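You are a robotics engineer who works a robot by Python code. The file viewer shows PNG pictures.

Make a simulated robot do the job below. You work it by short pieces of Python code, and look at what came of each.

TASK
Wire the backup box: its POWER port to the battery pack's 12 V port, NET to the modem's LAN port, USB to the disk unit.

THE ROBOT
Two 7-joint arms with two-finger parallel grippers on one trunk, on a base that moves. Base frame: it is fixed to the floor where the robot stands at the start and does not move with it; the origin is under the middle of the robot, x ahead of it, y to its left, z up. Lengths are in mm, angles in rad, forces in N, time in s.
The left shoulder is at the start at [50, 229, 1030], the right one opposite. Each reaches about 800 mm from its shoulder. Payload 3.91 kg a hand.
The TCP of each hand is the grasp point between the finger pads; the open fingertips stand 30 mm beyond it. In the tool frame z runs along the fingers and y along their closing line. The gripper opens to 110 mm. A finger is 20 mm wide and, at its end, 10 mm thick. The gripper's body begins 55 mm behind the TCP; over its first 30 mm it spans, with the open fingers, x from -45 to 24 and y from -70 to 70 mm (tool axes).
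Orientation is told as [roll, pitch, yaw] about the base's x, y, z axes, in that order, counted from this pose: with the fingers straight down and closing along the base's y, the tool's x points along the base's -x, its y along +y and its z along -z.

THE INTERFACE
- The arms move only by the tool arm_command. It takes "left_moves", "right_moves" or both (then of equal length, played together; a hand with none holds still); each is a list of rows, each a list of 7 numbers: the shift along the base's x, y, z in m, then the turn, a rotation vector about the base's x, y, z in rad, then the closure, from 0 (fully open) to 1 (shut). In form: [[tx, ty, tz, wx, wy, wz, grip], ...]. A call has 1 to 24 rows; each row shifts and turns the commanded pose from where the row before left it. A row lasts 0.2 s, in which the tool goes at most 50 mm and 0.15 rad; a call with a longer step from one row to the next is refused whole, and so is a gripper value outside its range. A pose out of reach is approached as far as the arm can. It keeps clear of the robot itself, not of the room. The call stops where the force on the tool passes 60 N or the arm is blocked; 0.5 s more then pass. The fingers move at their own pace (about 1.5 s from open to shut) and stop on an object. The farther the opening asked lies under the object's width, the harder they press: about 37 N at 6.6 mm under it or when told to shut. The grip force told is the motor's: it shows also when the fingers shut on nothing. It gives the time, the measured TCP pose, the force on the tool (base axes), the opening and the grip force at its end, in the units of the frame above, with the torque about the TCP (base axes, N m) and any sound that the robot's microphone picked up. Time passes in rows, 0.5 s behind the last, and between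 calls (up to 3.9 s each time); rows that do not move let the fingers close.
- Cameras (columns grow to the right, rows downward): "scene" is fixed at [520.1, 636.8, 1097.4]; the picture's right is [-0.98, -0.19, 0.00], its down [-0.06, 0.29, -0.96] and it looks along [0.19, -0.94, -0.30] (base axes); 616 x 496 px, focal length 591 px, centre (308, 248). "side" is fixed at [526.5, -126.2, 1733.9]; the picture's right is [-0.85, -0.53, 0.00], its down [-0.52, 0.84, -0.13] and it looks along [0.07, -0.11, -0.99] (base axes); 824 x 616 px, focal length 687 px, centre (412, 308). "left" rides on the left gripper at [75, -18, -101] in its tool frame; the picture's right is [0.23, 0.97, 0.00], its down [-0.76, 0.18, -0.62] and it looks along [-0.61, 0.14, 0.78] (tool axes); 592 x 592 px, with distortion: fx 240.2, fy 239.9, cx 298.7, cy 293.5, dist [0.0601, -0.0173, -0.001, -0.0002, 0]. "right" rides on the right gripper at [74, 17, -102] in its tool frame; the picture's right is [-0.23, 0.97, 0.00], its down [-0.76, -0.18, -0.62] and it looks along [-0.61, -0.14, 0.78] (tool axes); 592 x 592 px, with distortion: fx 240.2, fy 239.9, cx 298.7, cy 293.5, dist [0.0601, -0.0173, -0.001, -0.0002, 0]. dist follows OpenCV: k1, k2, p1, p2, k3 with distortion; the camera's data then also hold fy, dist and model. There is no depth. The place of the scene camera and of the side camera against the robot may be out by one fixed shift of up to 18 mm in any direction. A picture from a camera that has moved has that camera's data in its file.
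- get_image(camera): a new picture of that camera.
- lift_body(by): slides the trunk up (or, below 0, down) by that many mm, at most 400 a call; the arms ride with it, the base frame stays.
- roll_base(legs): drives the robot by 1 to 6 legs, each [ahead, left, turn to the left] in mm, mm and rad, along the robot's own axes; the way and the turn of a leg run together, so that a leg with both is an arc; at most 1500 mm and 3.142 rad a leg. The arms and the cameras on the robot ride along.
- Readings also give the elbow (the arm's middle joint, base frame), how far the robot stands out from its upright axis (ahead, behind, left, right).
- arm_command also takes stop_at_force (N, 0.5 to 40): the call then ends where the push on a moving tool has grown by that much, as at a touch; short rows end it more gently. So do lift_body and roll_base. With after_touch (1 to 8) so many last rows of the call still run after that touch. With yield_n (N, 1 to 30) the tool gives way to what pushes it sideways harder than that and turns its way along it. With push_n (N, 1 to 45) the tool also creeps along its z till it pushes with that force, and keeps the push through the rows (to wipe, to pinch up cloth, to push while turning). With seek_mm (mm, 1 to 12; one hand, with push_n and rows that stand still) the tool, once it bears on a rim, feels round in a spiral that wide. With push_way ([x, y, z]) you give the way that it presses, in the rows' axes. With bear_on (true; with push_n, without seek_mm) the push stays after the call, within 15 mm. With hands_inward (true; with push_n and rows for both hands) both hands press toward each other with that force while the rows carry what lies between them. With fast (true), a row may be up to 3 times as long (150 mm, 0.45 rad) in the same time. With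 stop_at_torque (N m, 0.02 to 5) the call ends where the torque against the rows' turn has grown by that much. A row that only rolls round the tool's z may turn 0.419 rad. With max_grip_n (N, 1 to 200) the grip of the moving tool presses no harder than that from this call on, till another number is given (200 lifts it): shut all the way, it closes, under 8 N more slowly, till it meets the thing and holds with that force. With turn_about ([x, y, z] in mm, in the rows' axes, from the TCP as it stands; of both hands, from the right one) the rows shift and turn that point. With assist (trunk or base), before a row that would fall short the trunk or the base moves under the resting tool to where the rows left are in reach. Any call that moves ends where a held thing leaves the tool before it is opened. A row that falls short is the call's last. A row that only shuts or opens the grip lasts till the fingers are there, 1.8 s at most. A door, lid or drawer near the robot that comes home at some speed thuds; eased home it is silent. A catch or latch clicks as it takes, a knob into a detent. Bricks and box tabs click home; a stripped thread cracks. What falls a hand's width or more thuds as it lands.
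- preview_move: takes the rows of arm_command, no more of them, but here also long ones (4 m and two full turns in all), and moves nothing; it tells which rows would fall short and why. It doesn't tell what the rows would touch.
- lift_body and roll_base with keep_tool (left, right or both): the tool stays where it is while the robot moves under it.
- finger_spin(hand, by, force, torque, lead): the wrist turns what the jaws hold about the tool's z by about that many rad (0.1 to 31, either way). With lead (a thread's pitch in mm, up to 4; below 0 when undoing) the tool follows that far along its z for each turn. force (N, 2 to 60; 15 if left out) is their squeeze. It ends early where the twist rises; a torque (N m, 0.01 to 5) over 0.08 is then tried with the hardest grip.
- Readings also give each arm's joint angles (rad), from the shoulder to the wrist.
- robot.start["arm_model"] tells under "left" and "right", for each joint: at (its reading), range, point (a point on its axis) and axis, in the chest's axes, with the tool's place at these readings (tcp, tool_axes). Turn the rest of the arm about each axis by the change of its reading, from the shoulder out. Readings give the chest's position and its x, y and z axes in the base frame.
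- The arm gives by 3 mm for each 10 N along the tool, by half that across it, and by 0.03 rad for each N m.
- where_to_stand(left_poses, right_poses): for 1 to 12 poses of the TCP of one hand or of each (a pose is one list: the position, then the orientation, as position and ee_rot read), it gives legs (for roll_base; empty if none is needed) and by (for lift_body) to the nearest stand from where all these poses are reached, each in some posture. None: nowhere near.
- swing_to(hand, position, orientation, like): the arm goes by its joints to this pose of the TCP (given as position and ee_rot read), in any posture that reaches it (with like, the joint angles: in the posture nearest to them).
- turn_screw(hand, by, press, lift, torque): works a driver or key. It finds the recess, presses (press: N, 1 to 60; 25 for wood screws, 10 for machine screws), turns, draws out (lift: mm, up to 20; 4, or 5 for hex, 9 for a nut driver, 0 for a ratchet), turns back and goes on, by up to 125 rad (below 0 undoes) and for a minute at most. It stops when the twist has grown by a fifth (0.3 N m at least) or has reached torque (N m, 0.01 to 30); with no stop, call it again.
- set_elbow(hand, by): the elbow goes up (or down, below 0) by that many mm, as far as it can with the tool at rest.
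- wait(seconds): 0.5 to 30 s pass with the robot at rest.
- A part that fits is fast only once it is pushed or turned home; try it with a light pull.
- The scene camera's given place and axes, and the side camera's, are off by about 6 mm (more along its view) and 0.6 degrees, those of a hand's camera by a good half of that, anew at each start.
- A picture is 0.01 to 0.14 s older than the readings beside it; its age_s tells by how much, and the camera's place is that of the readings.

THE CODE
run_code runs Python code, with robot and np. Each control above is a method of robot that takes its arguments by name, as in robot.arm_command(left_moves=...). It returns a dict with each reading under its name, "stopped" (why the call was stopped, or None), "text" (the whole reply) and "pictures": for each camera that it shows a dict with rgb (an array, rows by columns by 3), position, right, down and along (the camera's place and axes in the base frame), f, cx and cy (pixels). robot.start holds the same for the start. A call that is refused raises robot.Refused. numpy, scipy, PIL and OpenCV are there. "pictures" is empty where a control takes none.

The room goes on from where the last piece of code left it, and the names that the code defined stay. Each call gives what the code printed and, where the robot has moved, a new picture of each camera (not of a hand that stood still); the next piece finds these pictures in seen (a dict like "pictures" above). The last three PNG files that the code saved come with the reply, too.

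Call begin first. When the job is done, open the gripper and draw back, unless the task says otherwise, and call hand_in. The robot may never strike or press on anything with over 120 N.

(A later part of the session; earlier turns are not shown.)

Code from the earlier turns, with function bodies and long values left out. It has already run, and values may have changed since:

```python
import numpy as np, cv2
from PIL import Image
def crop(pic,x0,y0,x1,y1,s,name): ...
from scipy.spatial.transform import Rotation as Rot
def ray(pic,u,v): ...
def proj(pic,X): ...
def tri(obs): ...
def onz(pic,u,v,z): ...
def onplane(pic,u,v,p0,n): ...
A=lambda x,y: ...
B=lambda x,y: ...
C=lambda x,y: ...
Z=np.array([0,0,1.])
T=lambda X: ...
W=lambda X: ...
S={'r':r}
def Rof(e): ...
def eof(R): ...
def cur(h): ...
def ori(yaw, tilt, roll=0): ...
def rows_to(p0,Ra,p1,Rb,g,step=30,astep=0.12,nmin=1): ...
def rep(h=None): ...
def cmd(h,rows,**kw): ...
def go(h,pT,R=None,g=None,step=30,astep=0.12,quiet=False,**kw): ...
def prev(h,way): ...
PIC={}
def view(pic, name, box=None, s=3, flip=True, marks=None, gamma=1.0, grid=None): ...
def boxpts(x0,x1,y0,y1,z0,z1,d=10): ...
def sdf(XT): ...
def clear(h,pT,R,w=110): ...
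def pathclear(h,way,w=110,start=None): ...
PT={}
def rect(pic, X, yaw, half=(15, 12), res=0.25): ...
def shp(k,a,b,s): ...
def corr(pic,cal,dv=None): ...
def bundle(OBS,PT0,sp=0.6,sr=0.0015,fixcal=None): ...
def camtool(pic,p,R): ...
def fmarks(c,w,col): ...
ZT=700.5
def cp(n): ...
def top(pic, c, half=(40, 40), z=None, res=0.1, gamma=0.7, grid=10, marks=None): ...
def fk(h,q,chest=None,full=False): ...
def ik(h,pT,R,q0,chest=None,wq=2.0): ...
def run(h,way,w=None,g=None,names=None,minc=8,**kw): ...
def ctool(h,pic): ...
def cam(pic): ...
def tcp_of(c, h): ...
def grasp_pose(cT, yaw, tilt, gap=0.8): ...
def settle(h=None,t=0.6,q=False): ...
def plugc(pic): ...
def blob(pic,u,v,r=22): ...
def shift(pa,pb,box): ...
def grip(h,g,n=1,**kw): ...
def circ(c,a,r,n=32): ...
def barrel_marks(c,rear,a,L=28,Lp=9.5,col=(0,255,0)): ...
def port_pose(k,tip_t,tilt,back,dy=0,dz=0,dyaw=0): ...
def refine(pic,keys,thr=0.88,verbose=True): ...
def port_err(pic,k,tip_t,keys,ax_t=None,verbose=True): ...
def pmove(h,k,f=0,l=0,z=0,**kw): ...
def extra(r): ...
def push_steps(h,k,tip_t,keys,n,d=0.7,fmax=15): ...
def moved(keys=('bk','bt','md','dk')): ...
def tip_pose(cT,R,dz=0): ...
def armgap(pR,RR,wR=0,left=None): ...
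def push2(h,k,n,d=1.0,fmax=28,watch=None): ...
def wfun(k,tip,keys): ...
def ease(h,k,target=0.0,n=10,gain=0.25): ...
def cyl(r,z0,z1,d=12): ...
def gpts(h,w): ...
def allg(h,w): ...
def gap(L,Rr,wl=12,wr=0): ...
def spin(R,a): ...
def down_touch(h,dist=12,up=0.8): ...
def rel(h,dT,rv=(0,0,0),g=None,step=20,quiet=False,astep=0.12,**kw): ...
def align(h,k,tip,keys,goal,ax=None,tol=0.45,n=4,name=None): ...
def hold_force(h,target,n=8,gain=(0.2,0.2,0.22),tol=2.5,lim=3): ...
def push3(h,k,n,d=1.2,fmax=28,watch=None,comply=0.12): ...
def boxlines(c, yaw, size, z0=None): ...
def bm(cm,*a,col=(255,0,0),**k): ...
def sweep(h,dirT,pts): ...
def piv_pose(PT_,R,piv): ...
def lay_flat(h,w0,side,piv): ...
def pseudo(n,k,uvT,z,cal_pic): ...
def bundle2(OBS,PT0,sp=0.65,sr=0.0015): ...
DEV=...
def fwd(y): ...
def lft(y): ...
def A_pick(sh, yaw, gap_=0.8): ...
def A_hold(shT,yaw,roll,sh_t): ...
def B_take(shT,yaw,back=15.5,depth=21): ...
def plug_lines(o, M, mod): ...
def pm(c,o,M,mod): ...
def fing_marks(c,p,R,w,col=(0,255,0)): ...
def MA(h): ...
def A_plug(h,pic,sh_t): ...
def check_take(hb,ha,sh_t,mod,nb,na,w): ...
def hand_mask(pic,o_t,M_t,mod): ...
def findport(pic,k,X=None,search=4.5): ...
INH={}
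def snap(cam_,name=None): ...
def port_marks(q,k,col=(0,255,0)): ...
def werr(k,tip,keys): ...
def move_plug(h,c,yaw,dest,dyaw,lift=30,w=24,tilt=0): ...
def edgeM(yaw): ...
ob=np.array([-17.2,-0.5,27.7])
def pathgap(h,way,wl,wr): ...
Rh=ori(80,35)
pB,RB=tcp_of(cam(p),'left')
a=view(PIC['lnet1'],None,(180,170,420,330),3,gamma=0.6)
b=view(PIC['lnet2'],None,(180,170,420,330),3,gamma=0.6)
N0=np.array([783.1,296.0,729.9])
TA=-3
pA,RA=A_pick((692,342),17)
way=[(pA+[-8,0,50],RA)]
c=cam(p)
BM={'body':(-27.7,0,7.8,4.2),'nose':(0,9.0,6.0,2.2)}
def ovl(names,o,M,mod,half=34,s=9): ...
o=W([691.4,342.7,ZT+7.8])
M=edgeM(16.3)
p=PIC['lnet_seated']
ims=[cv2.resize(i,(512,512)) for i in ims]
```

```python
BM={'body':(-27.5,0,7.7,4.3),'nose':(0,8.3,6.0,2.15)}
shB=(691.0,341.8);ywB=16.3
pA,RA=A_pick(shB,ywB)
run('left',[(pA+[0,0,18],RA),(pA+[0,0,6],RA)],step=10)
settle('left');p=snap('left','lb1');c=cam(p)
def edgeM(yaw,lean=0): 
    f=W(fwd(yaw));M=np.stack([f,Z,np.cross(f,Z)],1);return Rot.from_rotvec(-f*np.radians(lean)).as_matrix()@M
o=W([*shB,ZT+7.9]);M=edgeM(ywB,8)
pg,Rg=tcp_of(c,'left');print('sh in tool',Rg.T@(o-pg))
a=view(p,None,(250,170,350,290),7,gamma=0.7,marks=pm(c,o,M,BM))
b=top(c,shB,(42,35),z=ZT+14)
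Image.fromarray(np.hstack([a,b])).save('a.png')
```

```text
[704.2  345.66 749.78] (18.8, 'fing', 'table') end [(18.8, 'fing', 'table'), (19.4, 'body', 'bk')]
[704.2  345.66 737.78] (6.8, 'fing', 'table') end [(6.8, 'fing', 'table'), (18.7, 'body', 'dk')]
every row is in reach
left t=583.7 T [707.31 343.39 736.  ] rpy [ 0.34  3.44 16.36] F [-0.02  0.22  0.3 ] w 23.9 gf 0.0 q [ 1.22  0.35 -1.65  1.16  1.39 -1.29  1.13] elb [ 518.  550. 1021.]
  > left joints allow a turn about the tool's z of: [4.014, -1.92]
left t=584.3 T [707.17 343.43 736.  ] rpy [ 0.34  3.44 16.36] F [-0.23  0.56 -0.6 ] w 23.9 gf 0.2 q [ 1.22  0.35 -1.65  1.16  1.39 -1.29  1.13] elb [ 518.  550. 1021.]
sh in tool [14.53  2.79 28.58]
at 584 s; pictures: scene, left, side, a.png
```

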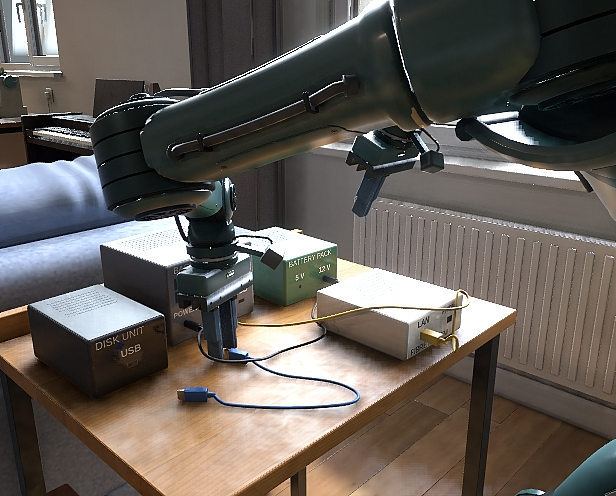

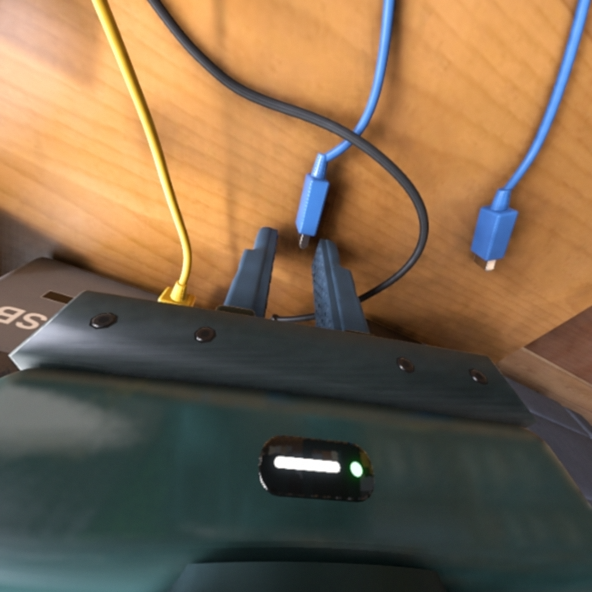

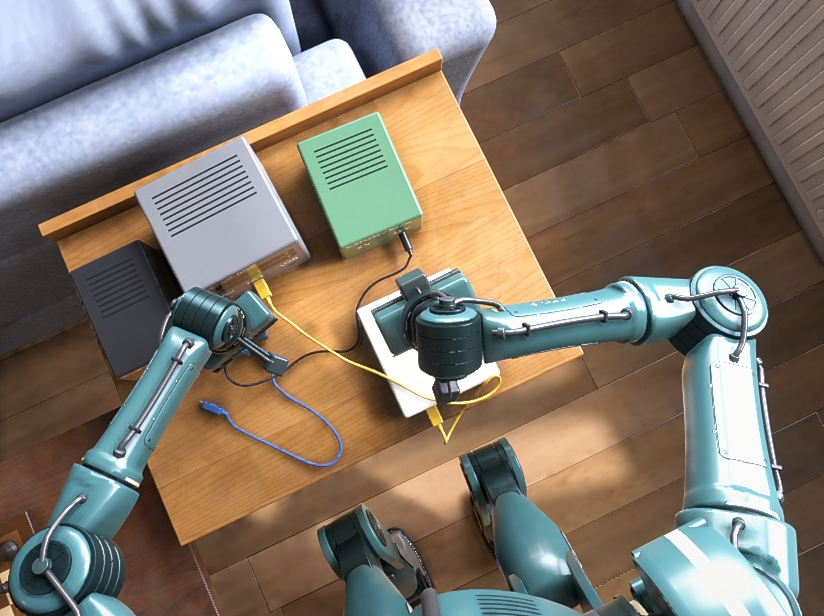

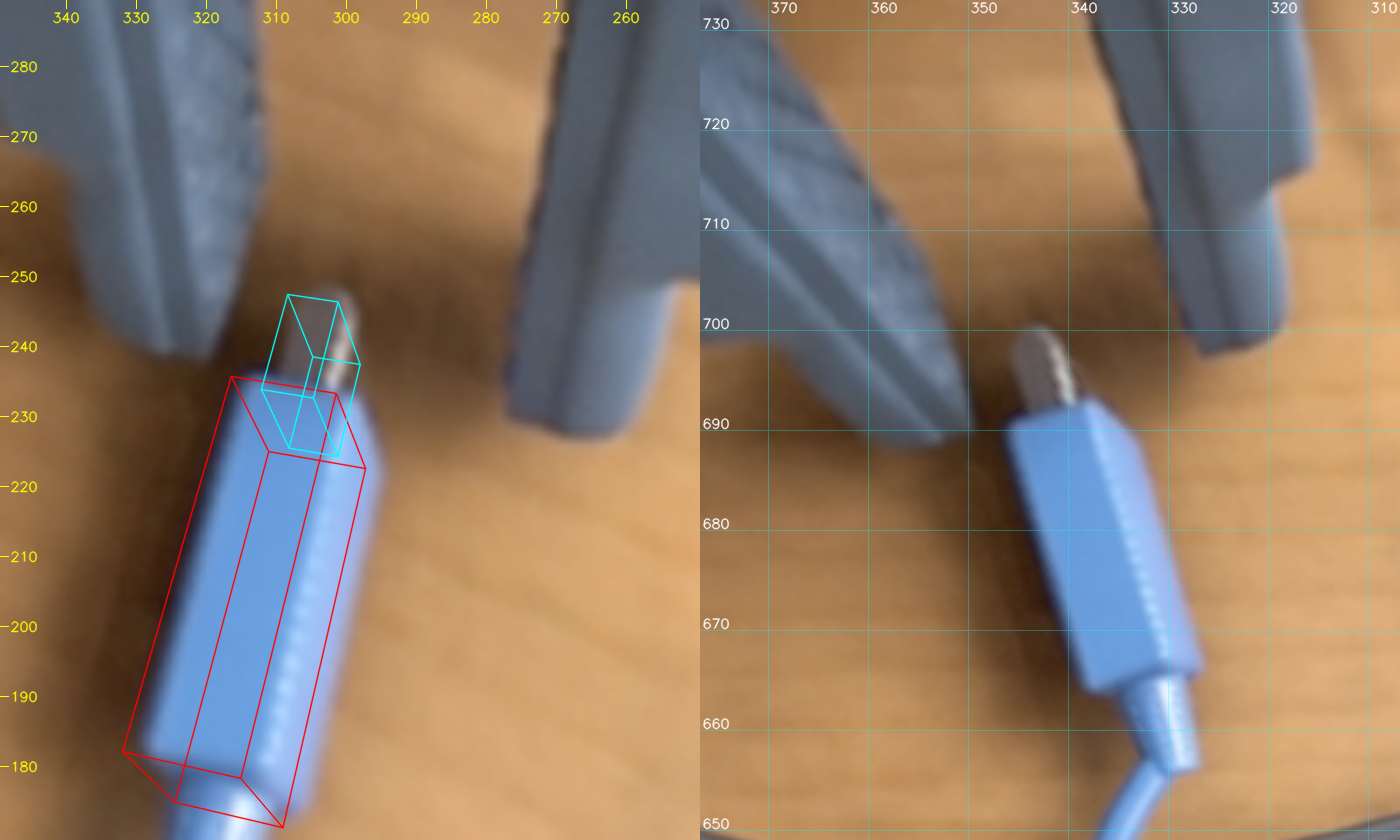

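```python
shB=(691.7,340.9)
def fine(h,shB,yaw,want=11.8,n=4,tol=0.6):
    for i in range(n):
        settle(q=True);p=snap(h);pg,Rg=tcp_of(cam(p),h);f=W(fwd(yaw));l=W(lft(yaw))
        corner=pg+Rg@np.array([10,0,30.]);d=corner-W([*shB,0]);e=np.array([d@f-(want-10),d@l]);print('  fine',e.round(2))
        if np.abs(e).max()<tol: break
        if i<n-1: rel(h,-0.7*(fwd(yaw)*e[0]+lft(yaw)*e[1]),quiet=True)
fine('left',shB,ywB,n=2)
down_touch('left',dist=12,up=1.0)
fine('left',shB,ywB,n=3,tol=0.8)
settle('left');p=snap('left','lb2');c=cam(p)
o=W([*shB,ZT+7.9]);M=edgeM(ywB,8)
pg,Rg=tcp_of(c,'left');print('sh in tool',Rg.T@(o-pg))
a=view(p,None,(250,170,350,290),7,gamma=0.7,marks=pm(c,o,M,BM))
b=top(c,shB,(42,35),z=ZT+14)
Image.fromarray(np.hstack([a,b])).save('a.png')
```

```text
fine [ 2.29 -1.59]
  fine [0.45 0.15]
touch z 731.0 True
  fine [0.2  1.85]
  fine [-0.43 -0.01]
left t=590.5 T [704.75 344.27 731.5 ] rpy [ 0.4   3.5  16.24] F [ 0.65 -0.66  0.4 ] w 23.9 gf 0.1 q [ 1.21  0.35 -1.65  1.16  1.38 -1.28  1.14] elb [ 519.  547. 1020.]
sh in tool [11.7   0.06 24.51]
at 591 s; pictures: scene, left, side, a.png
```

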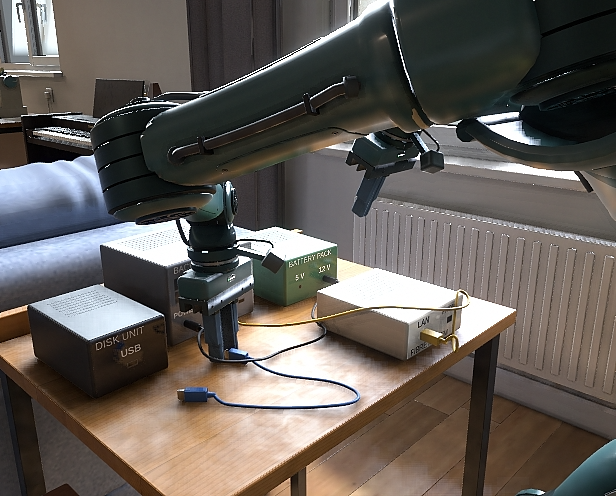

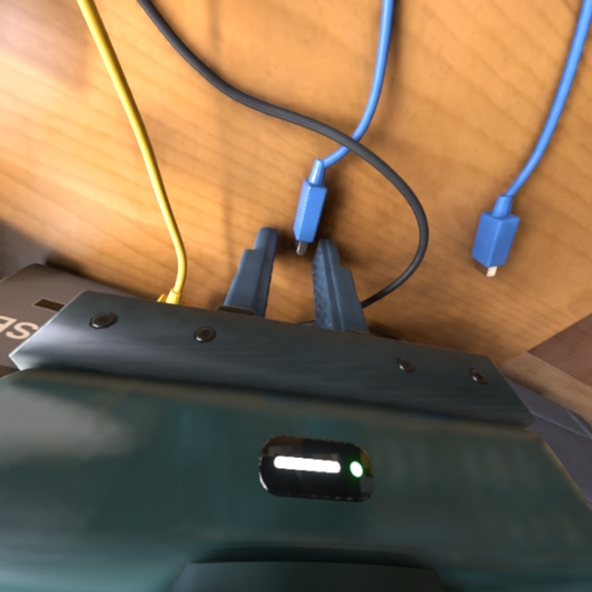

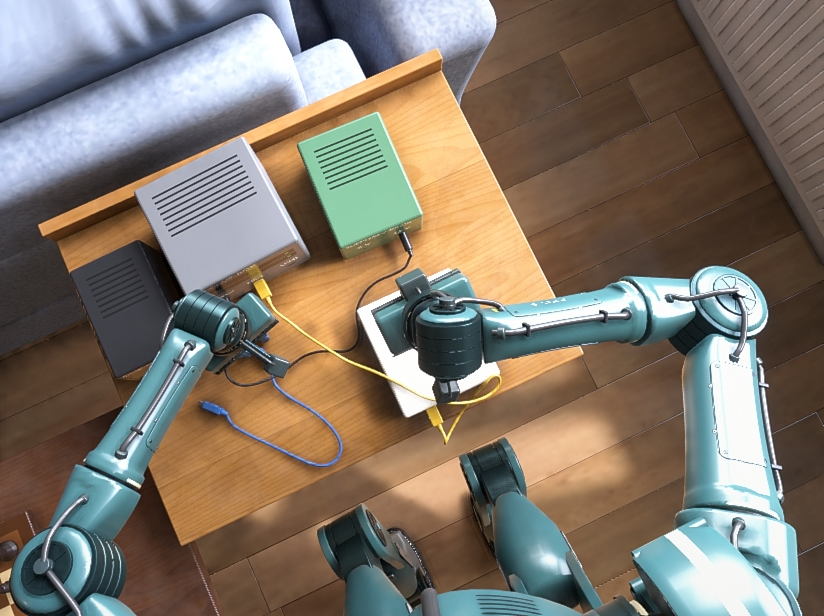

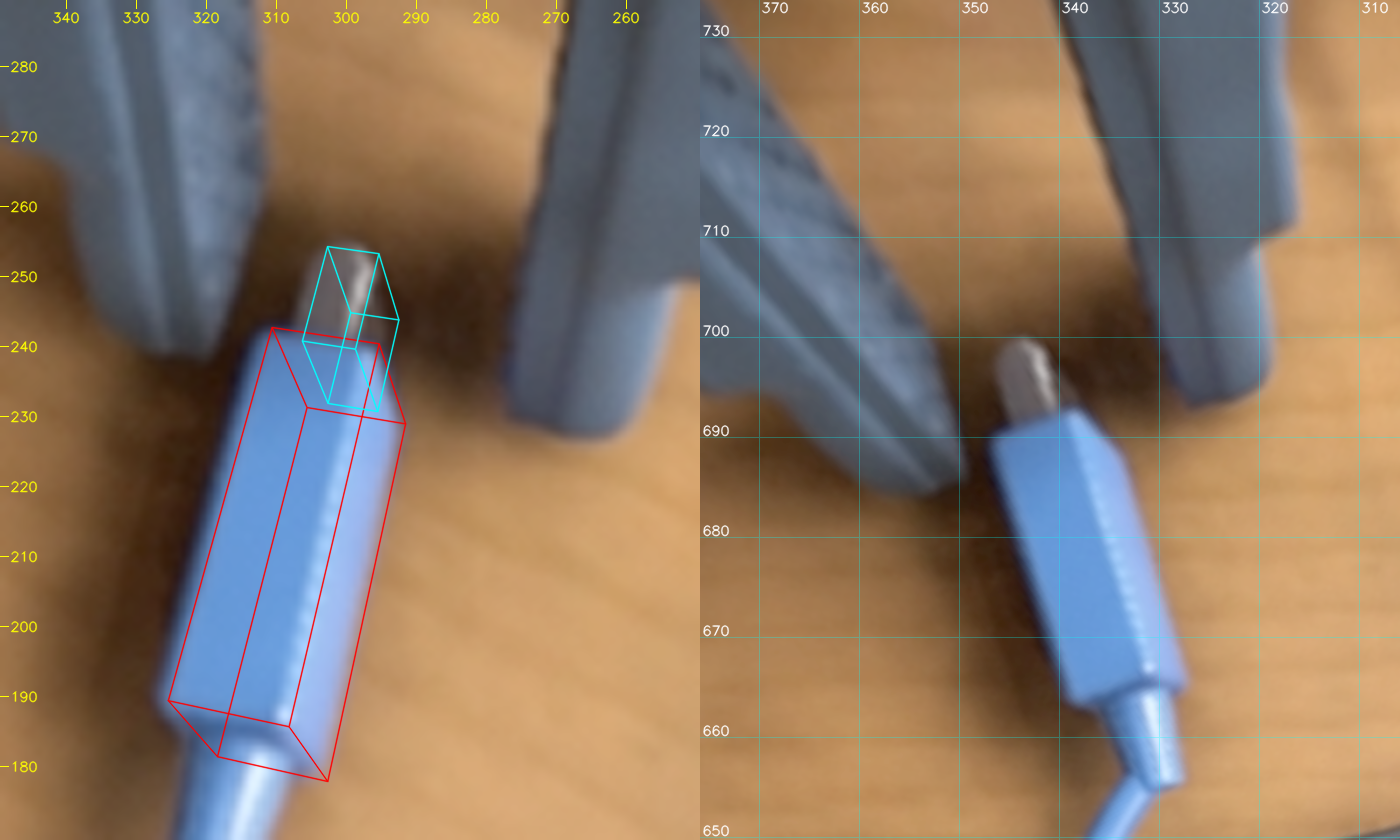

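```python
grip('left',1-11/110);grip('left',1.0,max_grip_n=35)
settle('left');p=snap('left','lb3');c=cam(p)
fA=np.array([-np.cos(np.radians(3.5)),0,-np.sin(np.radians(3.5))])
def MA(h):
    # plug axes in the A hand's tool frame: forward, wide, thin
    wide=np.array([-fA[2],0,fA[0]])*(1 if h=='right' else -1)
    return np.stack([fA,wide,np.cross(fA,wide)],1)
print(MA('left'),MA('right'))
sh_tA=np.array([11.8,0.3,24.5])
o,M=A_plug('left',p,sh_tA)
a=view(p,None,(250,170,350,290),7,gamma=0.7,marks=pm(c,o,M,BM))
rel('left',[0,0,20],step=8)
settle('left');p=snap('left','lb4');c=cam(p);o,M=A_plug('left',p,sh_tA)
b=view(p,None,(250,170,350,290),7,gamma=0.7,marks=pm(c,o,M,BM))
Image.fromarray(np.hstack([a,b])).save('a.png')
```

```text
left t=591.1 T [704.84 344.33 731.5 ] rpy [ 0.4   3.5  16.24] F [-0.22 -0.02 -0.8 ] w 11.0 gf 0.0 q [ 1.21  0.35 -1.65  1.16  1.38 -1.28  1.14] elb [ 519.  547. 1020.]
  > left joints allow a turn about the tool's z of: [4.014, -1.92]
left t=591.7 T [704.84 344.33 731.5 ] rpy [ 0.4   3.5  16.24] F [ 0.82  0.39 -1.  ] w 3.3 gf 36.6 q [ 1.21  0.35 -1.65  1.16  1.38 -1.28  1.14] elb [ 519.  547. 1020.]
  > left joints allow a turn about the tool's z of: [4.014, -1.92]
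left t=592.3 T [704.84 344.33 731.5 ] rpy [ 0.4   3.5  16.24] F [-0.22 -0.02  0.1 ] w 3.3 gf 36.6 q [ 1.21  0.35 -1.65  1.16  1.38 -1.28  1.14] elb [ 519.  547. 1020.]
[[-1.   -0.06  0.  ]
 [ 0.   -0.    1.  ]
 [-0.06  1.    0.  ]] [[-1.    0.06  0.  ]
 [ 0.    0.   -1.  ]
 [-0.06 -1.   -0.  ]]
left t=593.3 T [705.28 343.43 750.3 ] rpy [ 0.29  3.27 16.36] F [-0.25 -0.16 -0.3 ] w 3.3 gf 36.9 q [ 1.24  0.37 -1.64  1.21  1.39 -1.32  1.16] elb [ 520.  555. 1030.]
  > left joints allow a turn about the tool's z of: [4.014, -1.92]
left t=593.9 T [705.37 343.48 750.  ] rpy [ 0.29  3.27 16.36] F [-0.91  0.14 -1.  ] w 3.3 gf 37.0 q [ 1.24  0.37 -1.64  1.21  1.39 -1.32  1.16] elb [ 520.  555. 1030.]
at 594 s; pictures: scene, left, side, a.png
```

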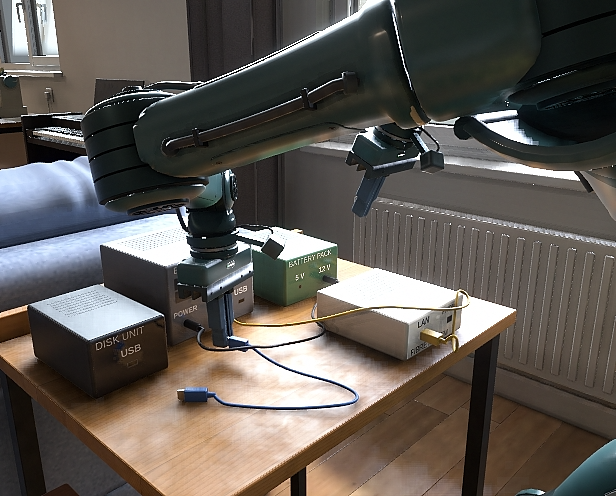

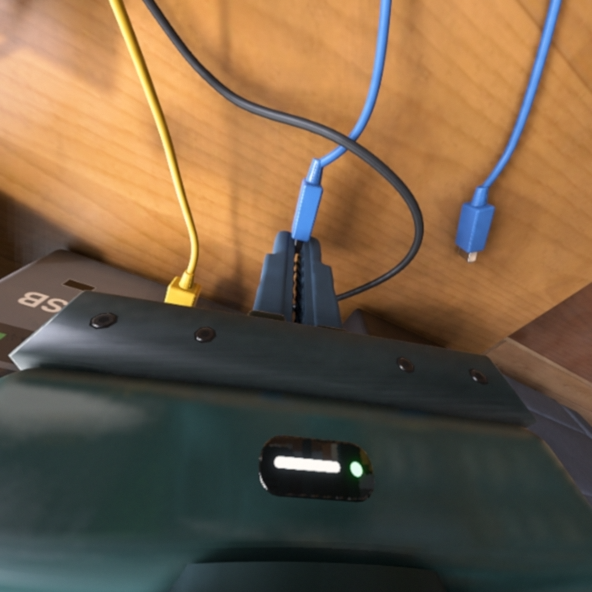

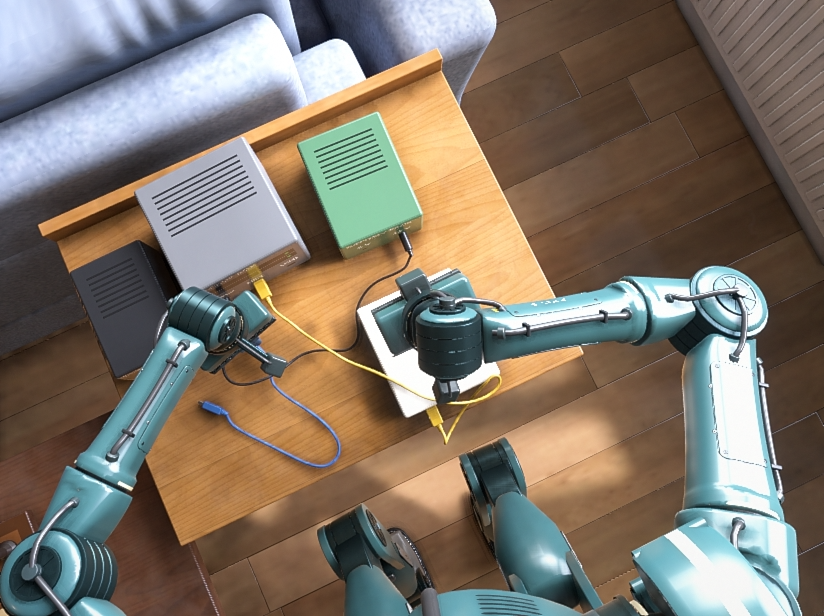

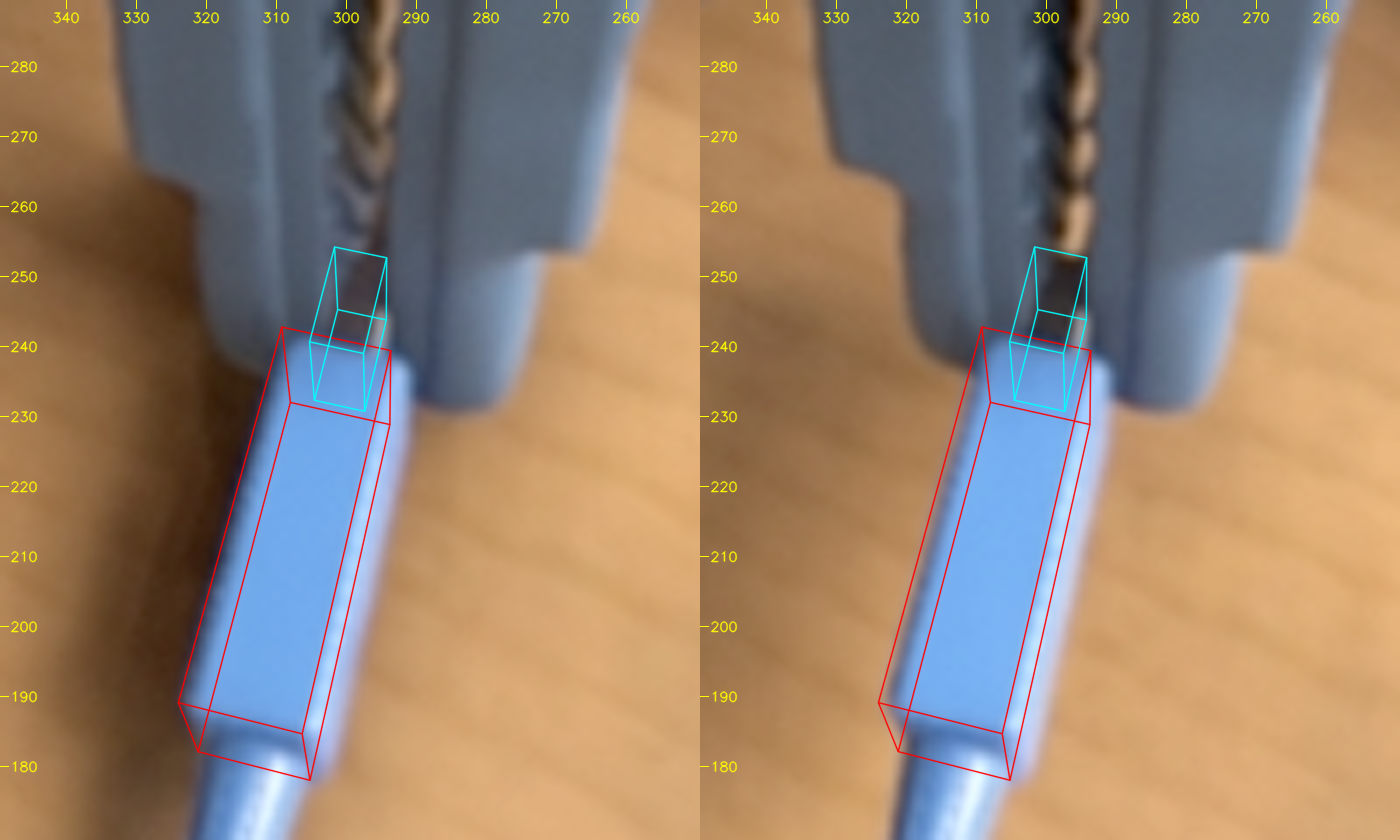

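```python
sh_tA=np.array([12.0,-0.6,24.5])
H=np.array([660,335,850.])
way=[A_hold([690,341,770],12,0,sh_tA),A_hold([680,338,815],5,0,sh_tA),A_hold(H,0,0,sh_tA)]+[A_hold(H,0,-r,sh_tA) for r in (30,60,90)]
pathclear('left',way,4);prev('left',way);pathgap('left',way,4,0)
run('left',way[:2],step=10,names=['lb5','lb6'])
s=snap('scene');view(s,'a.png',(140,240,400,430),5,gamma=0.8,flip=False);
```

```text
[702.85 344.35 793.84] (17.8, 'body', 'bk') end [(42.1, 'body', 'bk'), (56.4, 'fing', 'dk')]
[693.16 339.75 838.84] (42.1, 'body', 'bk') end [(75.0, 'fing', 'dk'), (75.9, 'fing', 'bk')]
[673.27 335.6  873.84] (75.0, 'fing', 'dk') end [(100.2, 'fing', 'bk'), (103.6, 'fing', 'dk')]
[673.27 347.44 870.34] (99.7, 'fing', 'bk') end [(99.7, 'fing', 'bk'), (103.6, 'body', 'dk')]
[673.27 355.94 861.4 ] (53.5, 'body', 'dk') end [(53.5, 'body', 'dk'), (86.7, 'body', 'bk')]
[673.27 358.84 849.4 ] (21.8, 'body', 'dk') end [(21.8, 'body', 'dk'), (63.6, 'fing', 'dk')]
every row is in reach
hand gap [109.6, 97.6, 86.9, 86.9, 136.1, 178.1]
[702.85 344.35 793.84] (17.8, 'body', 'bk') end [(42.1, 'body', 'bk'), (56.7, 'fing', 'dk')]
[693.16 339.75 838.84] (42.1, 'body', 'bk') end [(75.2, 'fing', 'dk'), (75.9, 'fing', 'bk')]
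every row is in reach
left t=596.7 T [692.87 340.27 837.9 ] rpy [0.11 3.5  5.07] F [ 0.3  -0.29 -0.9 ] w 3.3 gf 36.9 q [ 1.37  0.44 -1.59  1.41  1.46 -1.47  1.06] elb [ 525.  578. 1073.]
  > left joints allow a turn about the tool's z of: [4.014, -1.92]
at 597 s; pictures: scene, left, side, a.png
```

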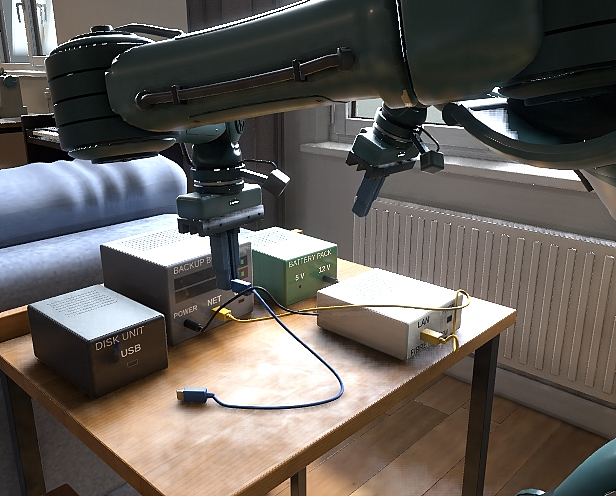

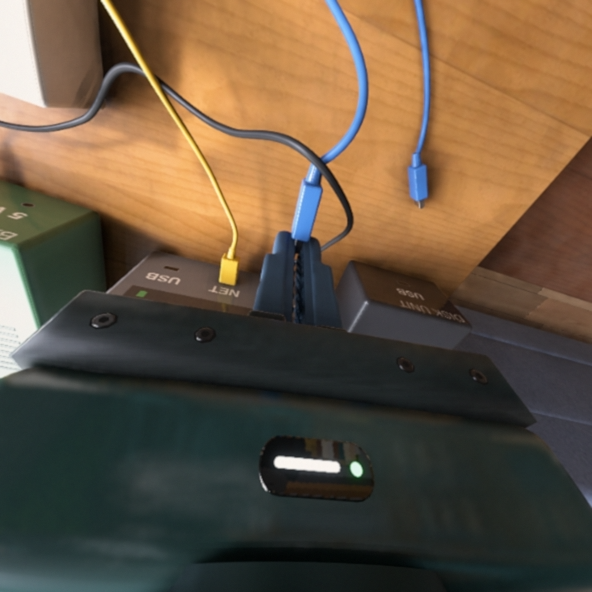

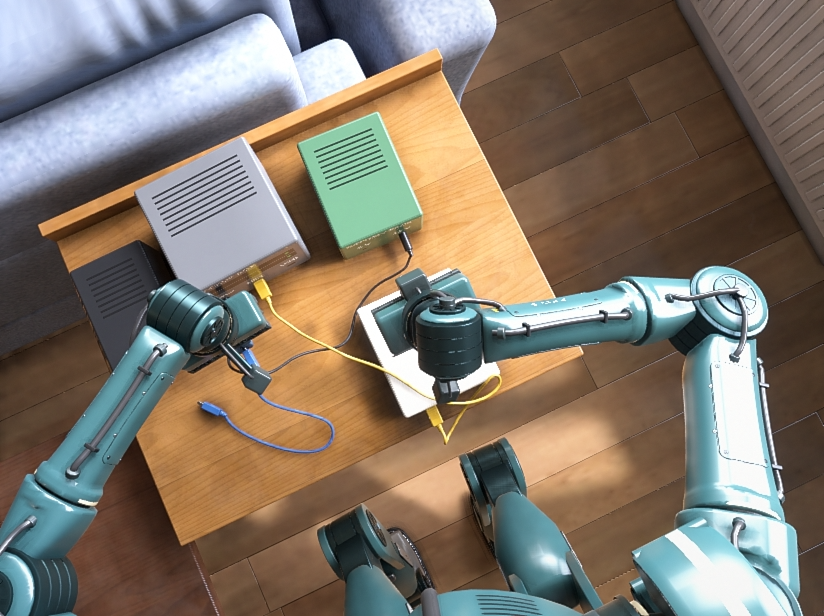

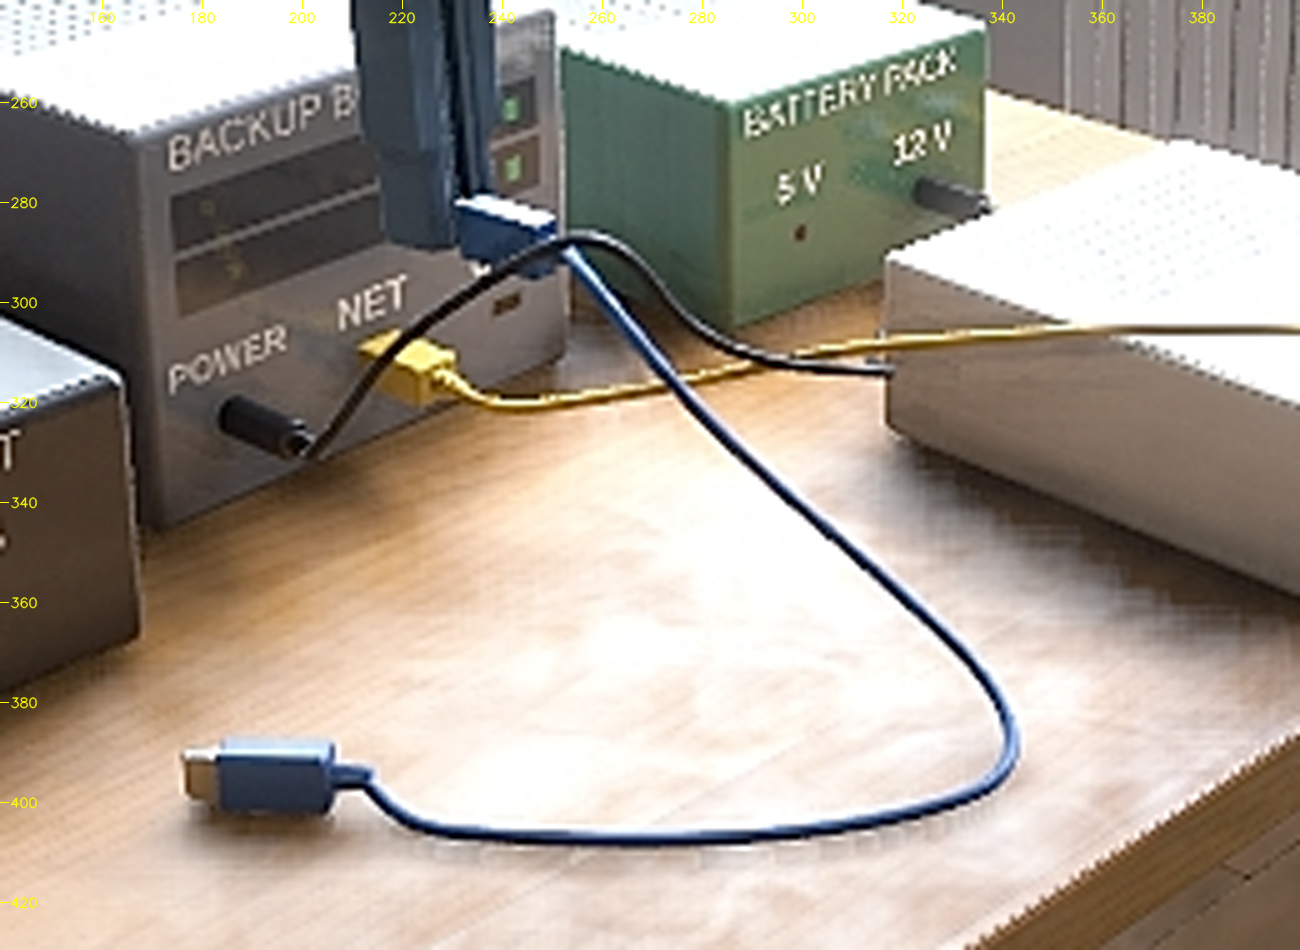

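```python
def A_hold2(shT,yaw,pitch,roll,sh_t):
    R=Rot.from_rotvec(-W(lft(yaw))*np.radians(pitch)).as_matrix()@ori(yaw,TA,roll);return np.array(shT,float)-T(R@sh_t),R
way=[A_hold2([695,336,825],0,25,0,sh_tA),A_hold2([710,330,840],0,48,0,sh_tA)]
if pathgap('left',way,4,0)>25: run('left',way,step=8,astep=0.08,names=['lb7','lb8'])
s=snap('scene');view(s,'a.png',(140,240,400,430),5,gamma=0.8,flip=False);
```

```text
hand gap [87.2, 81.1]
[696.95 336.6  852.21] (63.1, 'fing', 'bk') end [(63.1, 'fing', 'bk'), (83.2, 'fing', 'dk')]
[701.16 330.6  865.81] (56.9, 'fing', 'bk') end [(57.0, 'fing', 'bk'), (94.0, 'fing', 'dk')]
every row is in reach
left t=599.7 T [700.77 330.82 867.5 ] rpy [ -0.17 -45.21   0.6 ] F [ 0.4  -0.46 -0.3 ] w 3.3 gf 36.8 q [ 1.36  0.58 -1.76  1.95  0.48 -1.32  1.62] elb [ 505.  617. 1069.]
  > left joints allow a turn about the tool's z of: [5.236, -2.618]
at 600 s; pictures: scene, left, side, a.png
```

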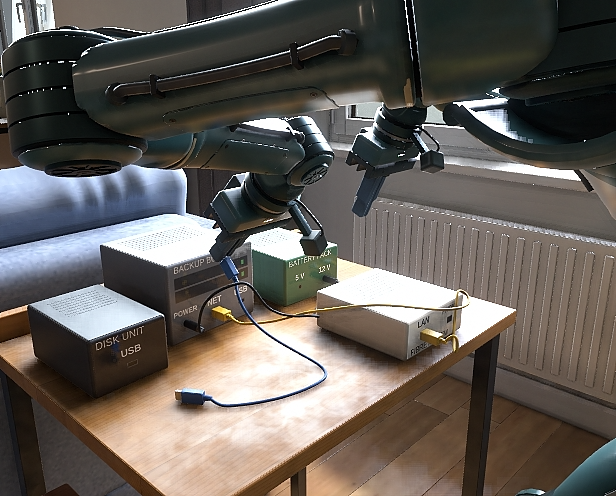

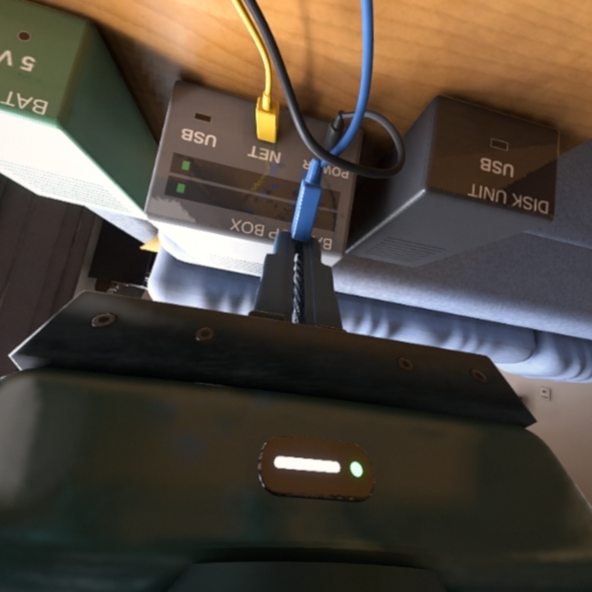

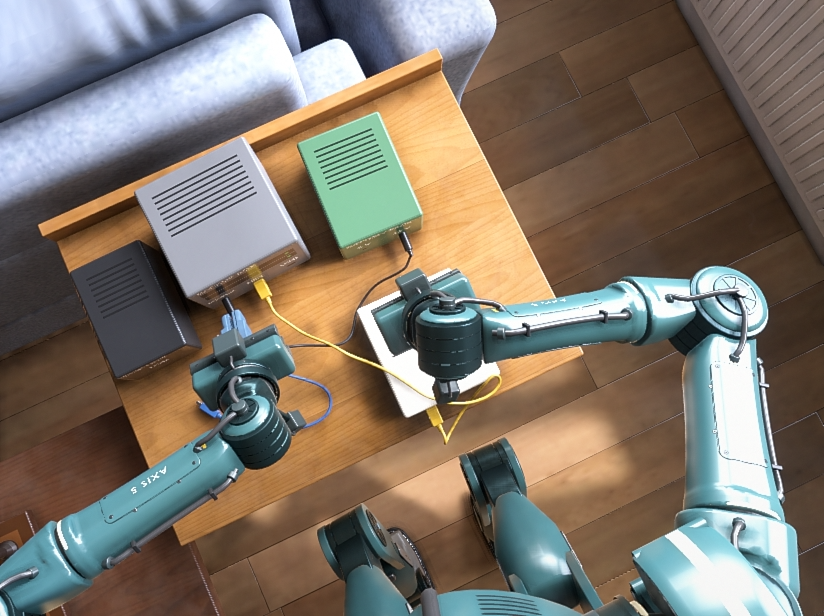

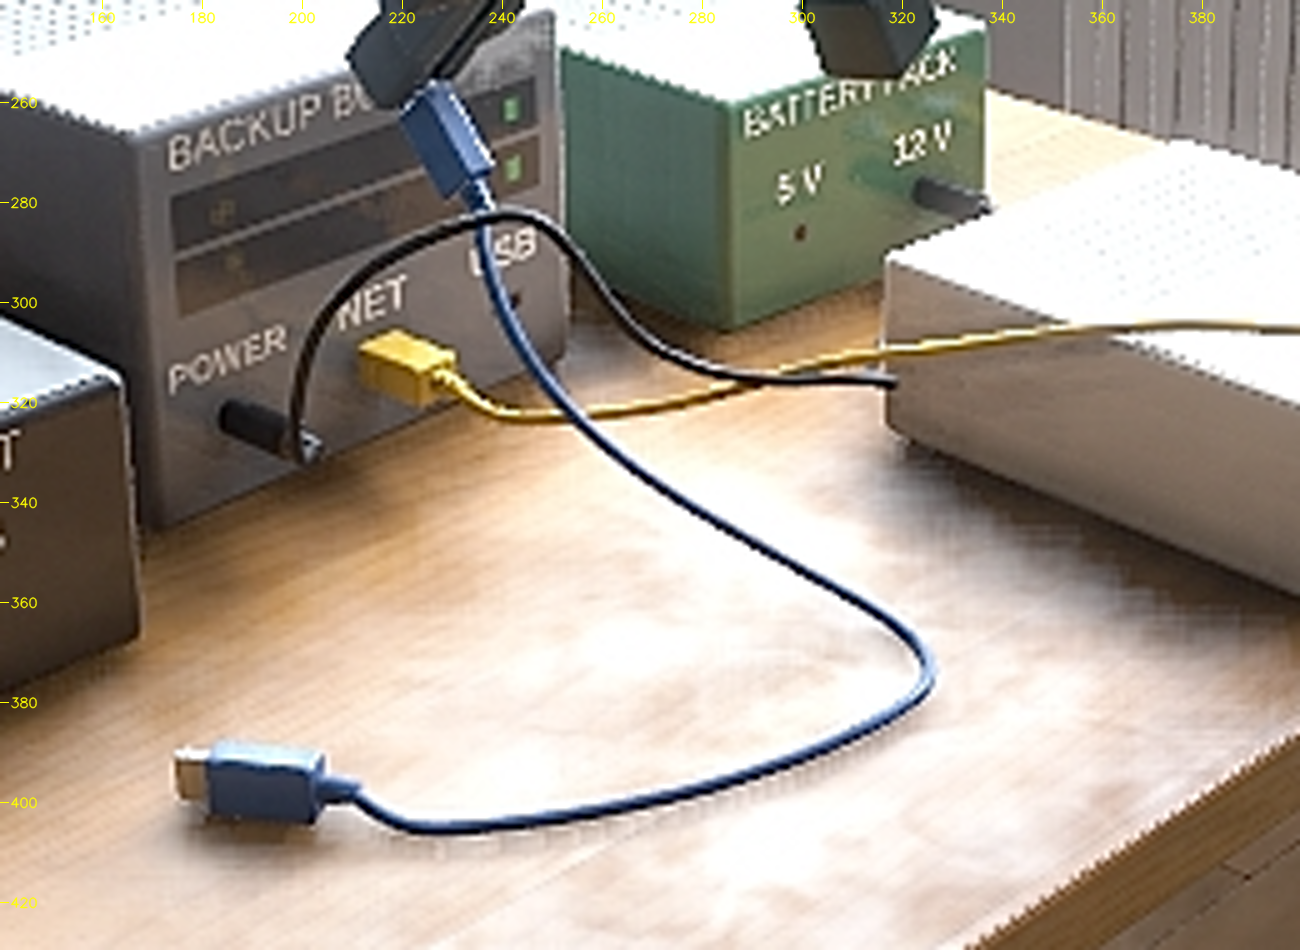

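```python
way=[A_hold2([712,328,880],0,45,0,sh_tA),A_hold2([708,328,870],0,20,0,sh_tA),A_hold2([705,328,865],0,0,0,sh_tA)]
if pathgap('left',way,4,0)>25: run('left',way,step=10,astep=0.08,names=['lb9',None,'lb10'])
s=snap('scene');view(s,'a.png',(140,200,400,430),4,gamma=0.8,flip=False);
```

```text
hand gap [78.6, 78.6, 82.9]
[704.52 328.6  906.24] (58.2, 'fing', 'bk') end [(80.0, 'fing', 'bk'), (122.8, 'fing', 'dk')]
[712.31 328.6  896.94] (66.9, 'fing', 'bk') end [(66.9, 'fing', 'bk'), (114.5, 'fing', 'dk')]
[718.27 328.6  888.84] (62.7, 'fing', 'bk') end [(62.7, 'fing', 'bk'), (108.3, 'fing', 'dk')]
every row is in reach
left t=604.1 T [718.25 327.95 888.3 ] rpy [-0.23  2.98 -0.09] F [ 0.41 -0.1  -0.8 ] w 3.3 gf 36.8 q [ 1.44  0.37 -1.53  1.3   1.49 -1.56  0.93] elb [ 534.  556. 1092.]
  > left joints allow a turn about the tool's z of: [3.84, -2.094]
at 604 s; pictures: scene, left, side, a.png
```

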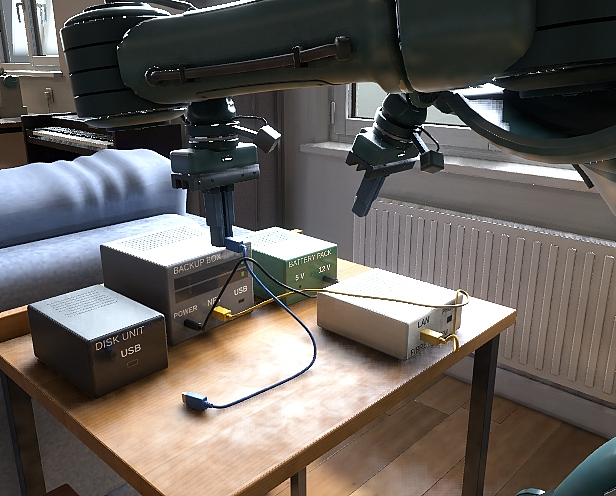

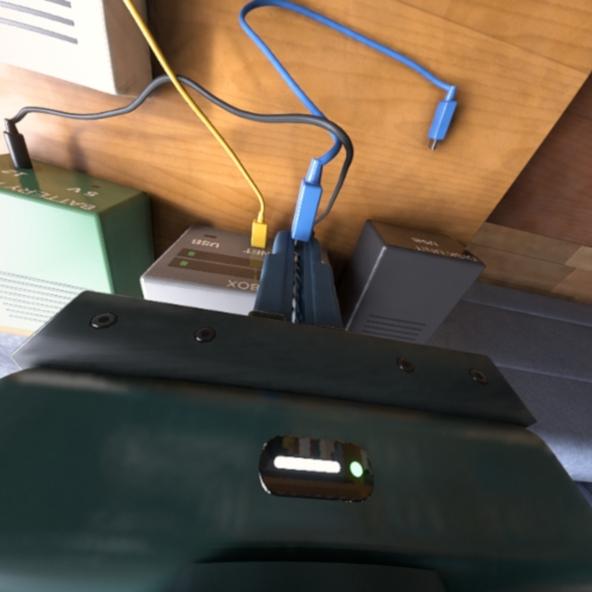

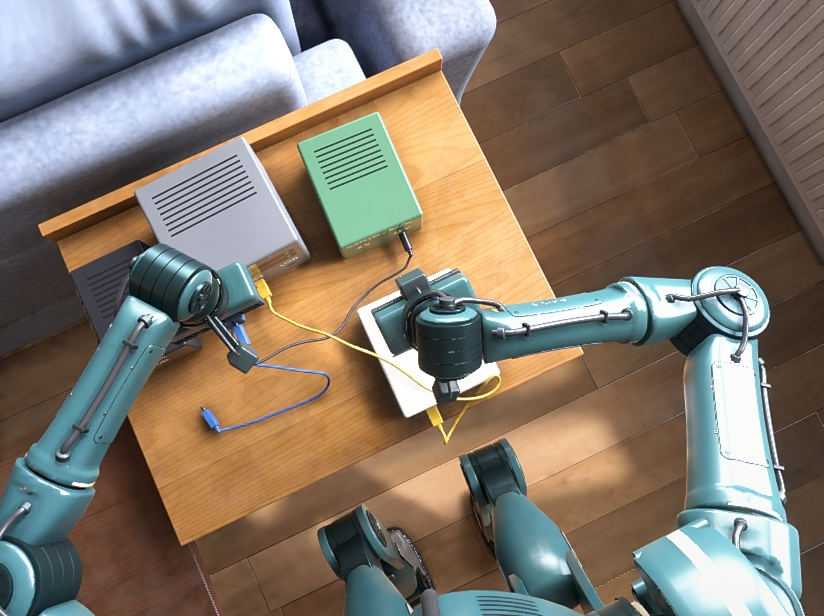

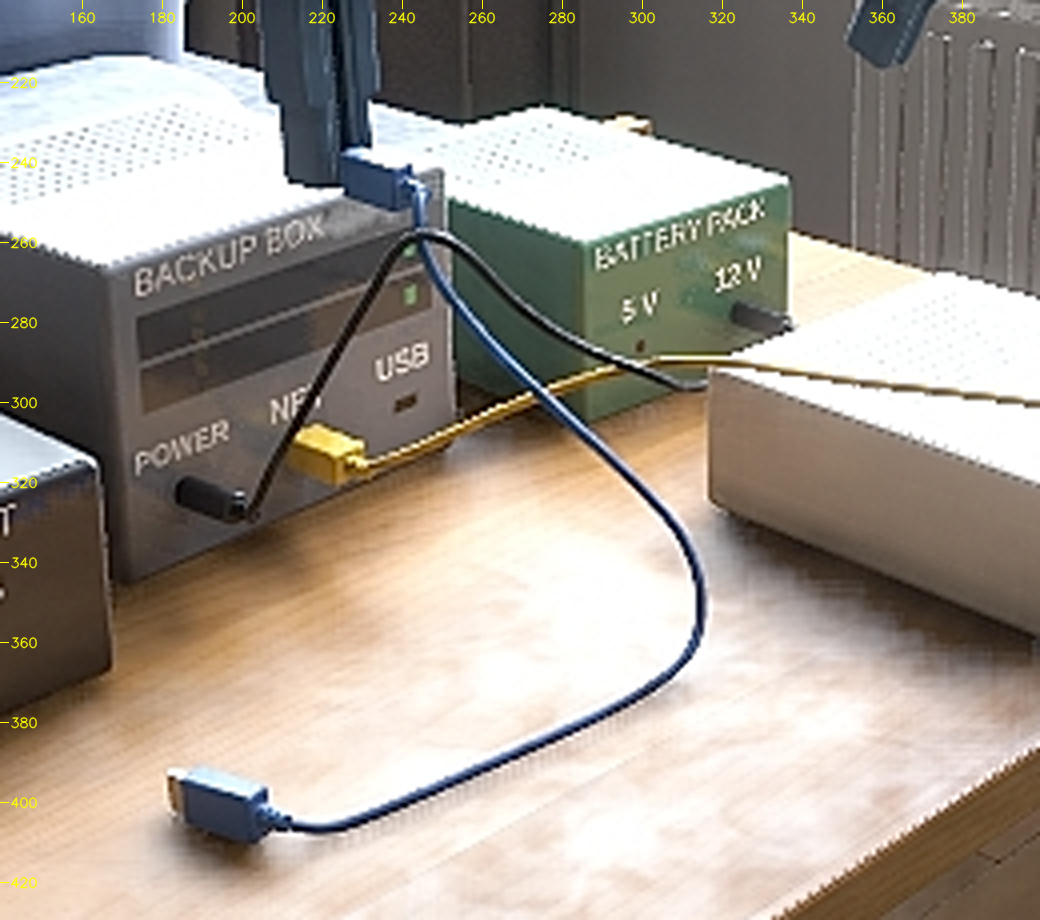

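```python
H=np.array([692,328,856.])
way=[A_hold(H,0,-r,sh_tA) for r in (0,30,60,90)]
if pathgap('left',way,4,0)>25: run('left',way,step=10,astep=0.1,names=[None,None,None,'lb11'])
s=snap('scene');view(s,'a.png',(100,170,400,430),4,gamma=0.8,flip=False);
```

```text
hand gap [91.0, 91.0, 136.3, 177.3]
[705.27 328.6  879.84] (62.4, 'fing', 'bk') end [(70.9, 'fing', 'bk'), (103.1, 'fing', 'dk')]
[705.27 340.44 876.34] (69.6, 'fing', 'bk') end [(69.6, 'fing', 'bk'), (90.0, 'body', 'bk')]
[705.27 348.94 867.4 ] (51.6, 'body', 'dk') end [(51.6, 'body', 'dk'), (66.6, 'body', 'bk')]
[705.27 351.84 855.4 ] (3.4, 'body', 'dk') end [(3.4, 'body', 'dk'), (46.7, 'body', 'bk')]
every row is in reach
left t=611.0 T [705.33 351.83 854.5 ] rpy [-89.9   -0.23  -3.07] F [0.07 0.64 0.1 ] w 3.3 gf 37.3 q [ 0.72  0.53 -0.83  0.99  2.48 -1.35 -0.23] elb [429. 605. 932.]
  > left joints allow a turn about the tool's z of: [2.967, -3.316]
at 611 s; pictures: scene, left, side, a.png
```

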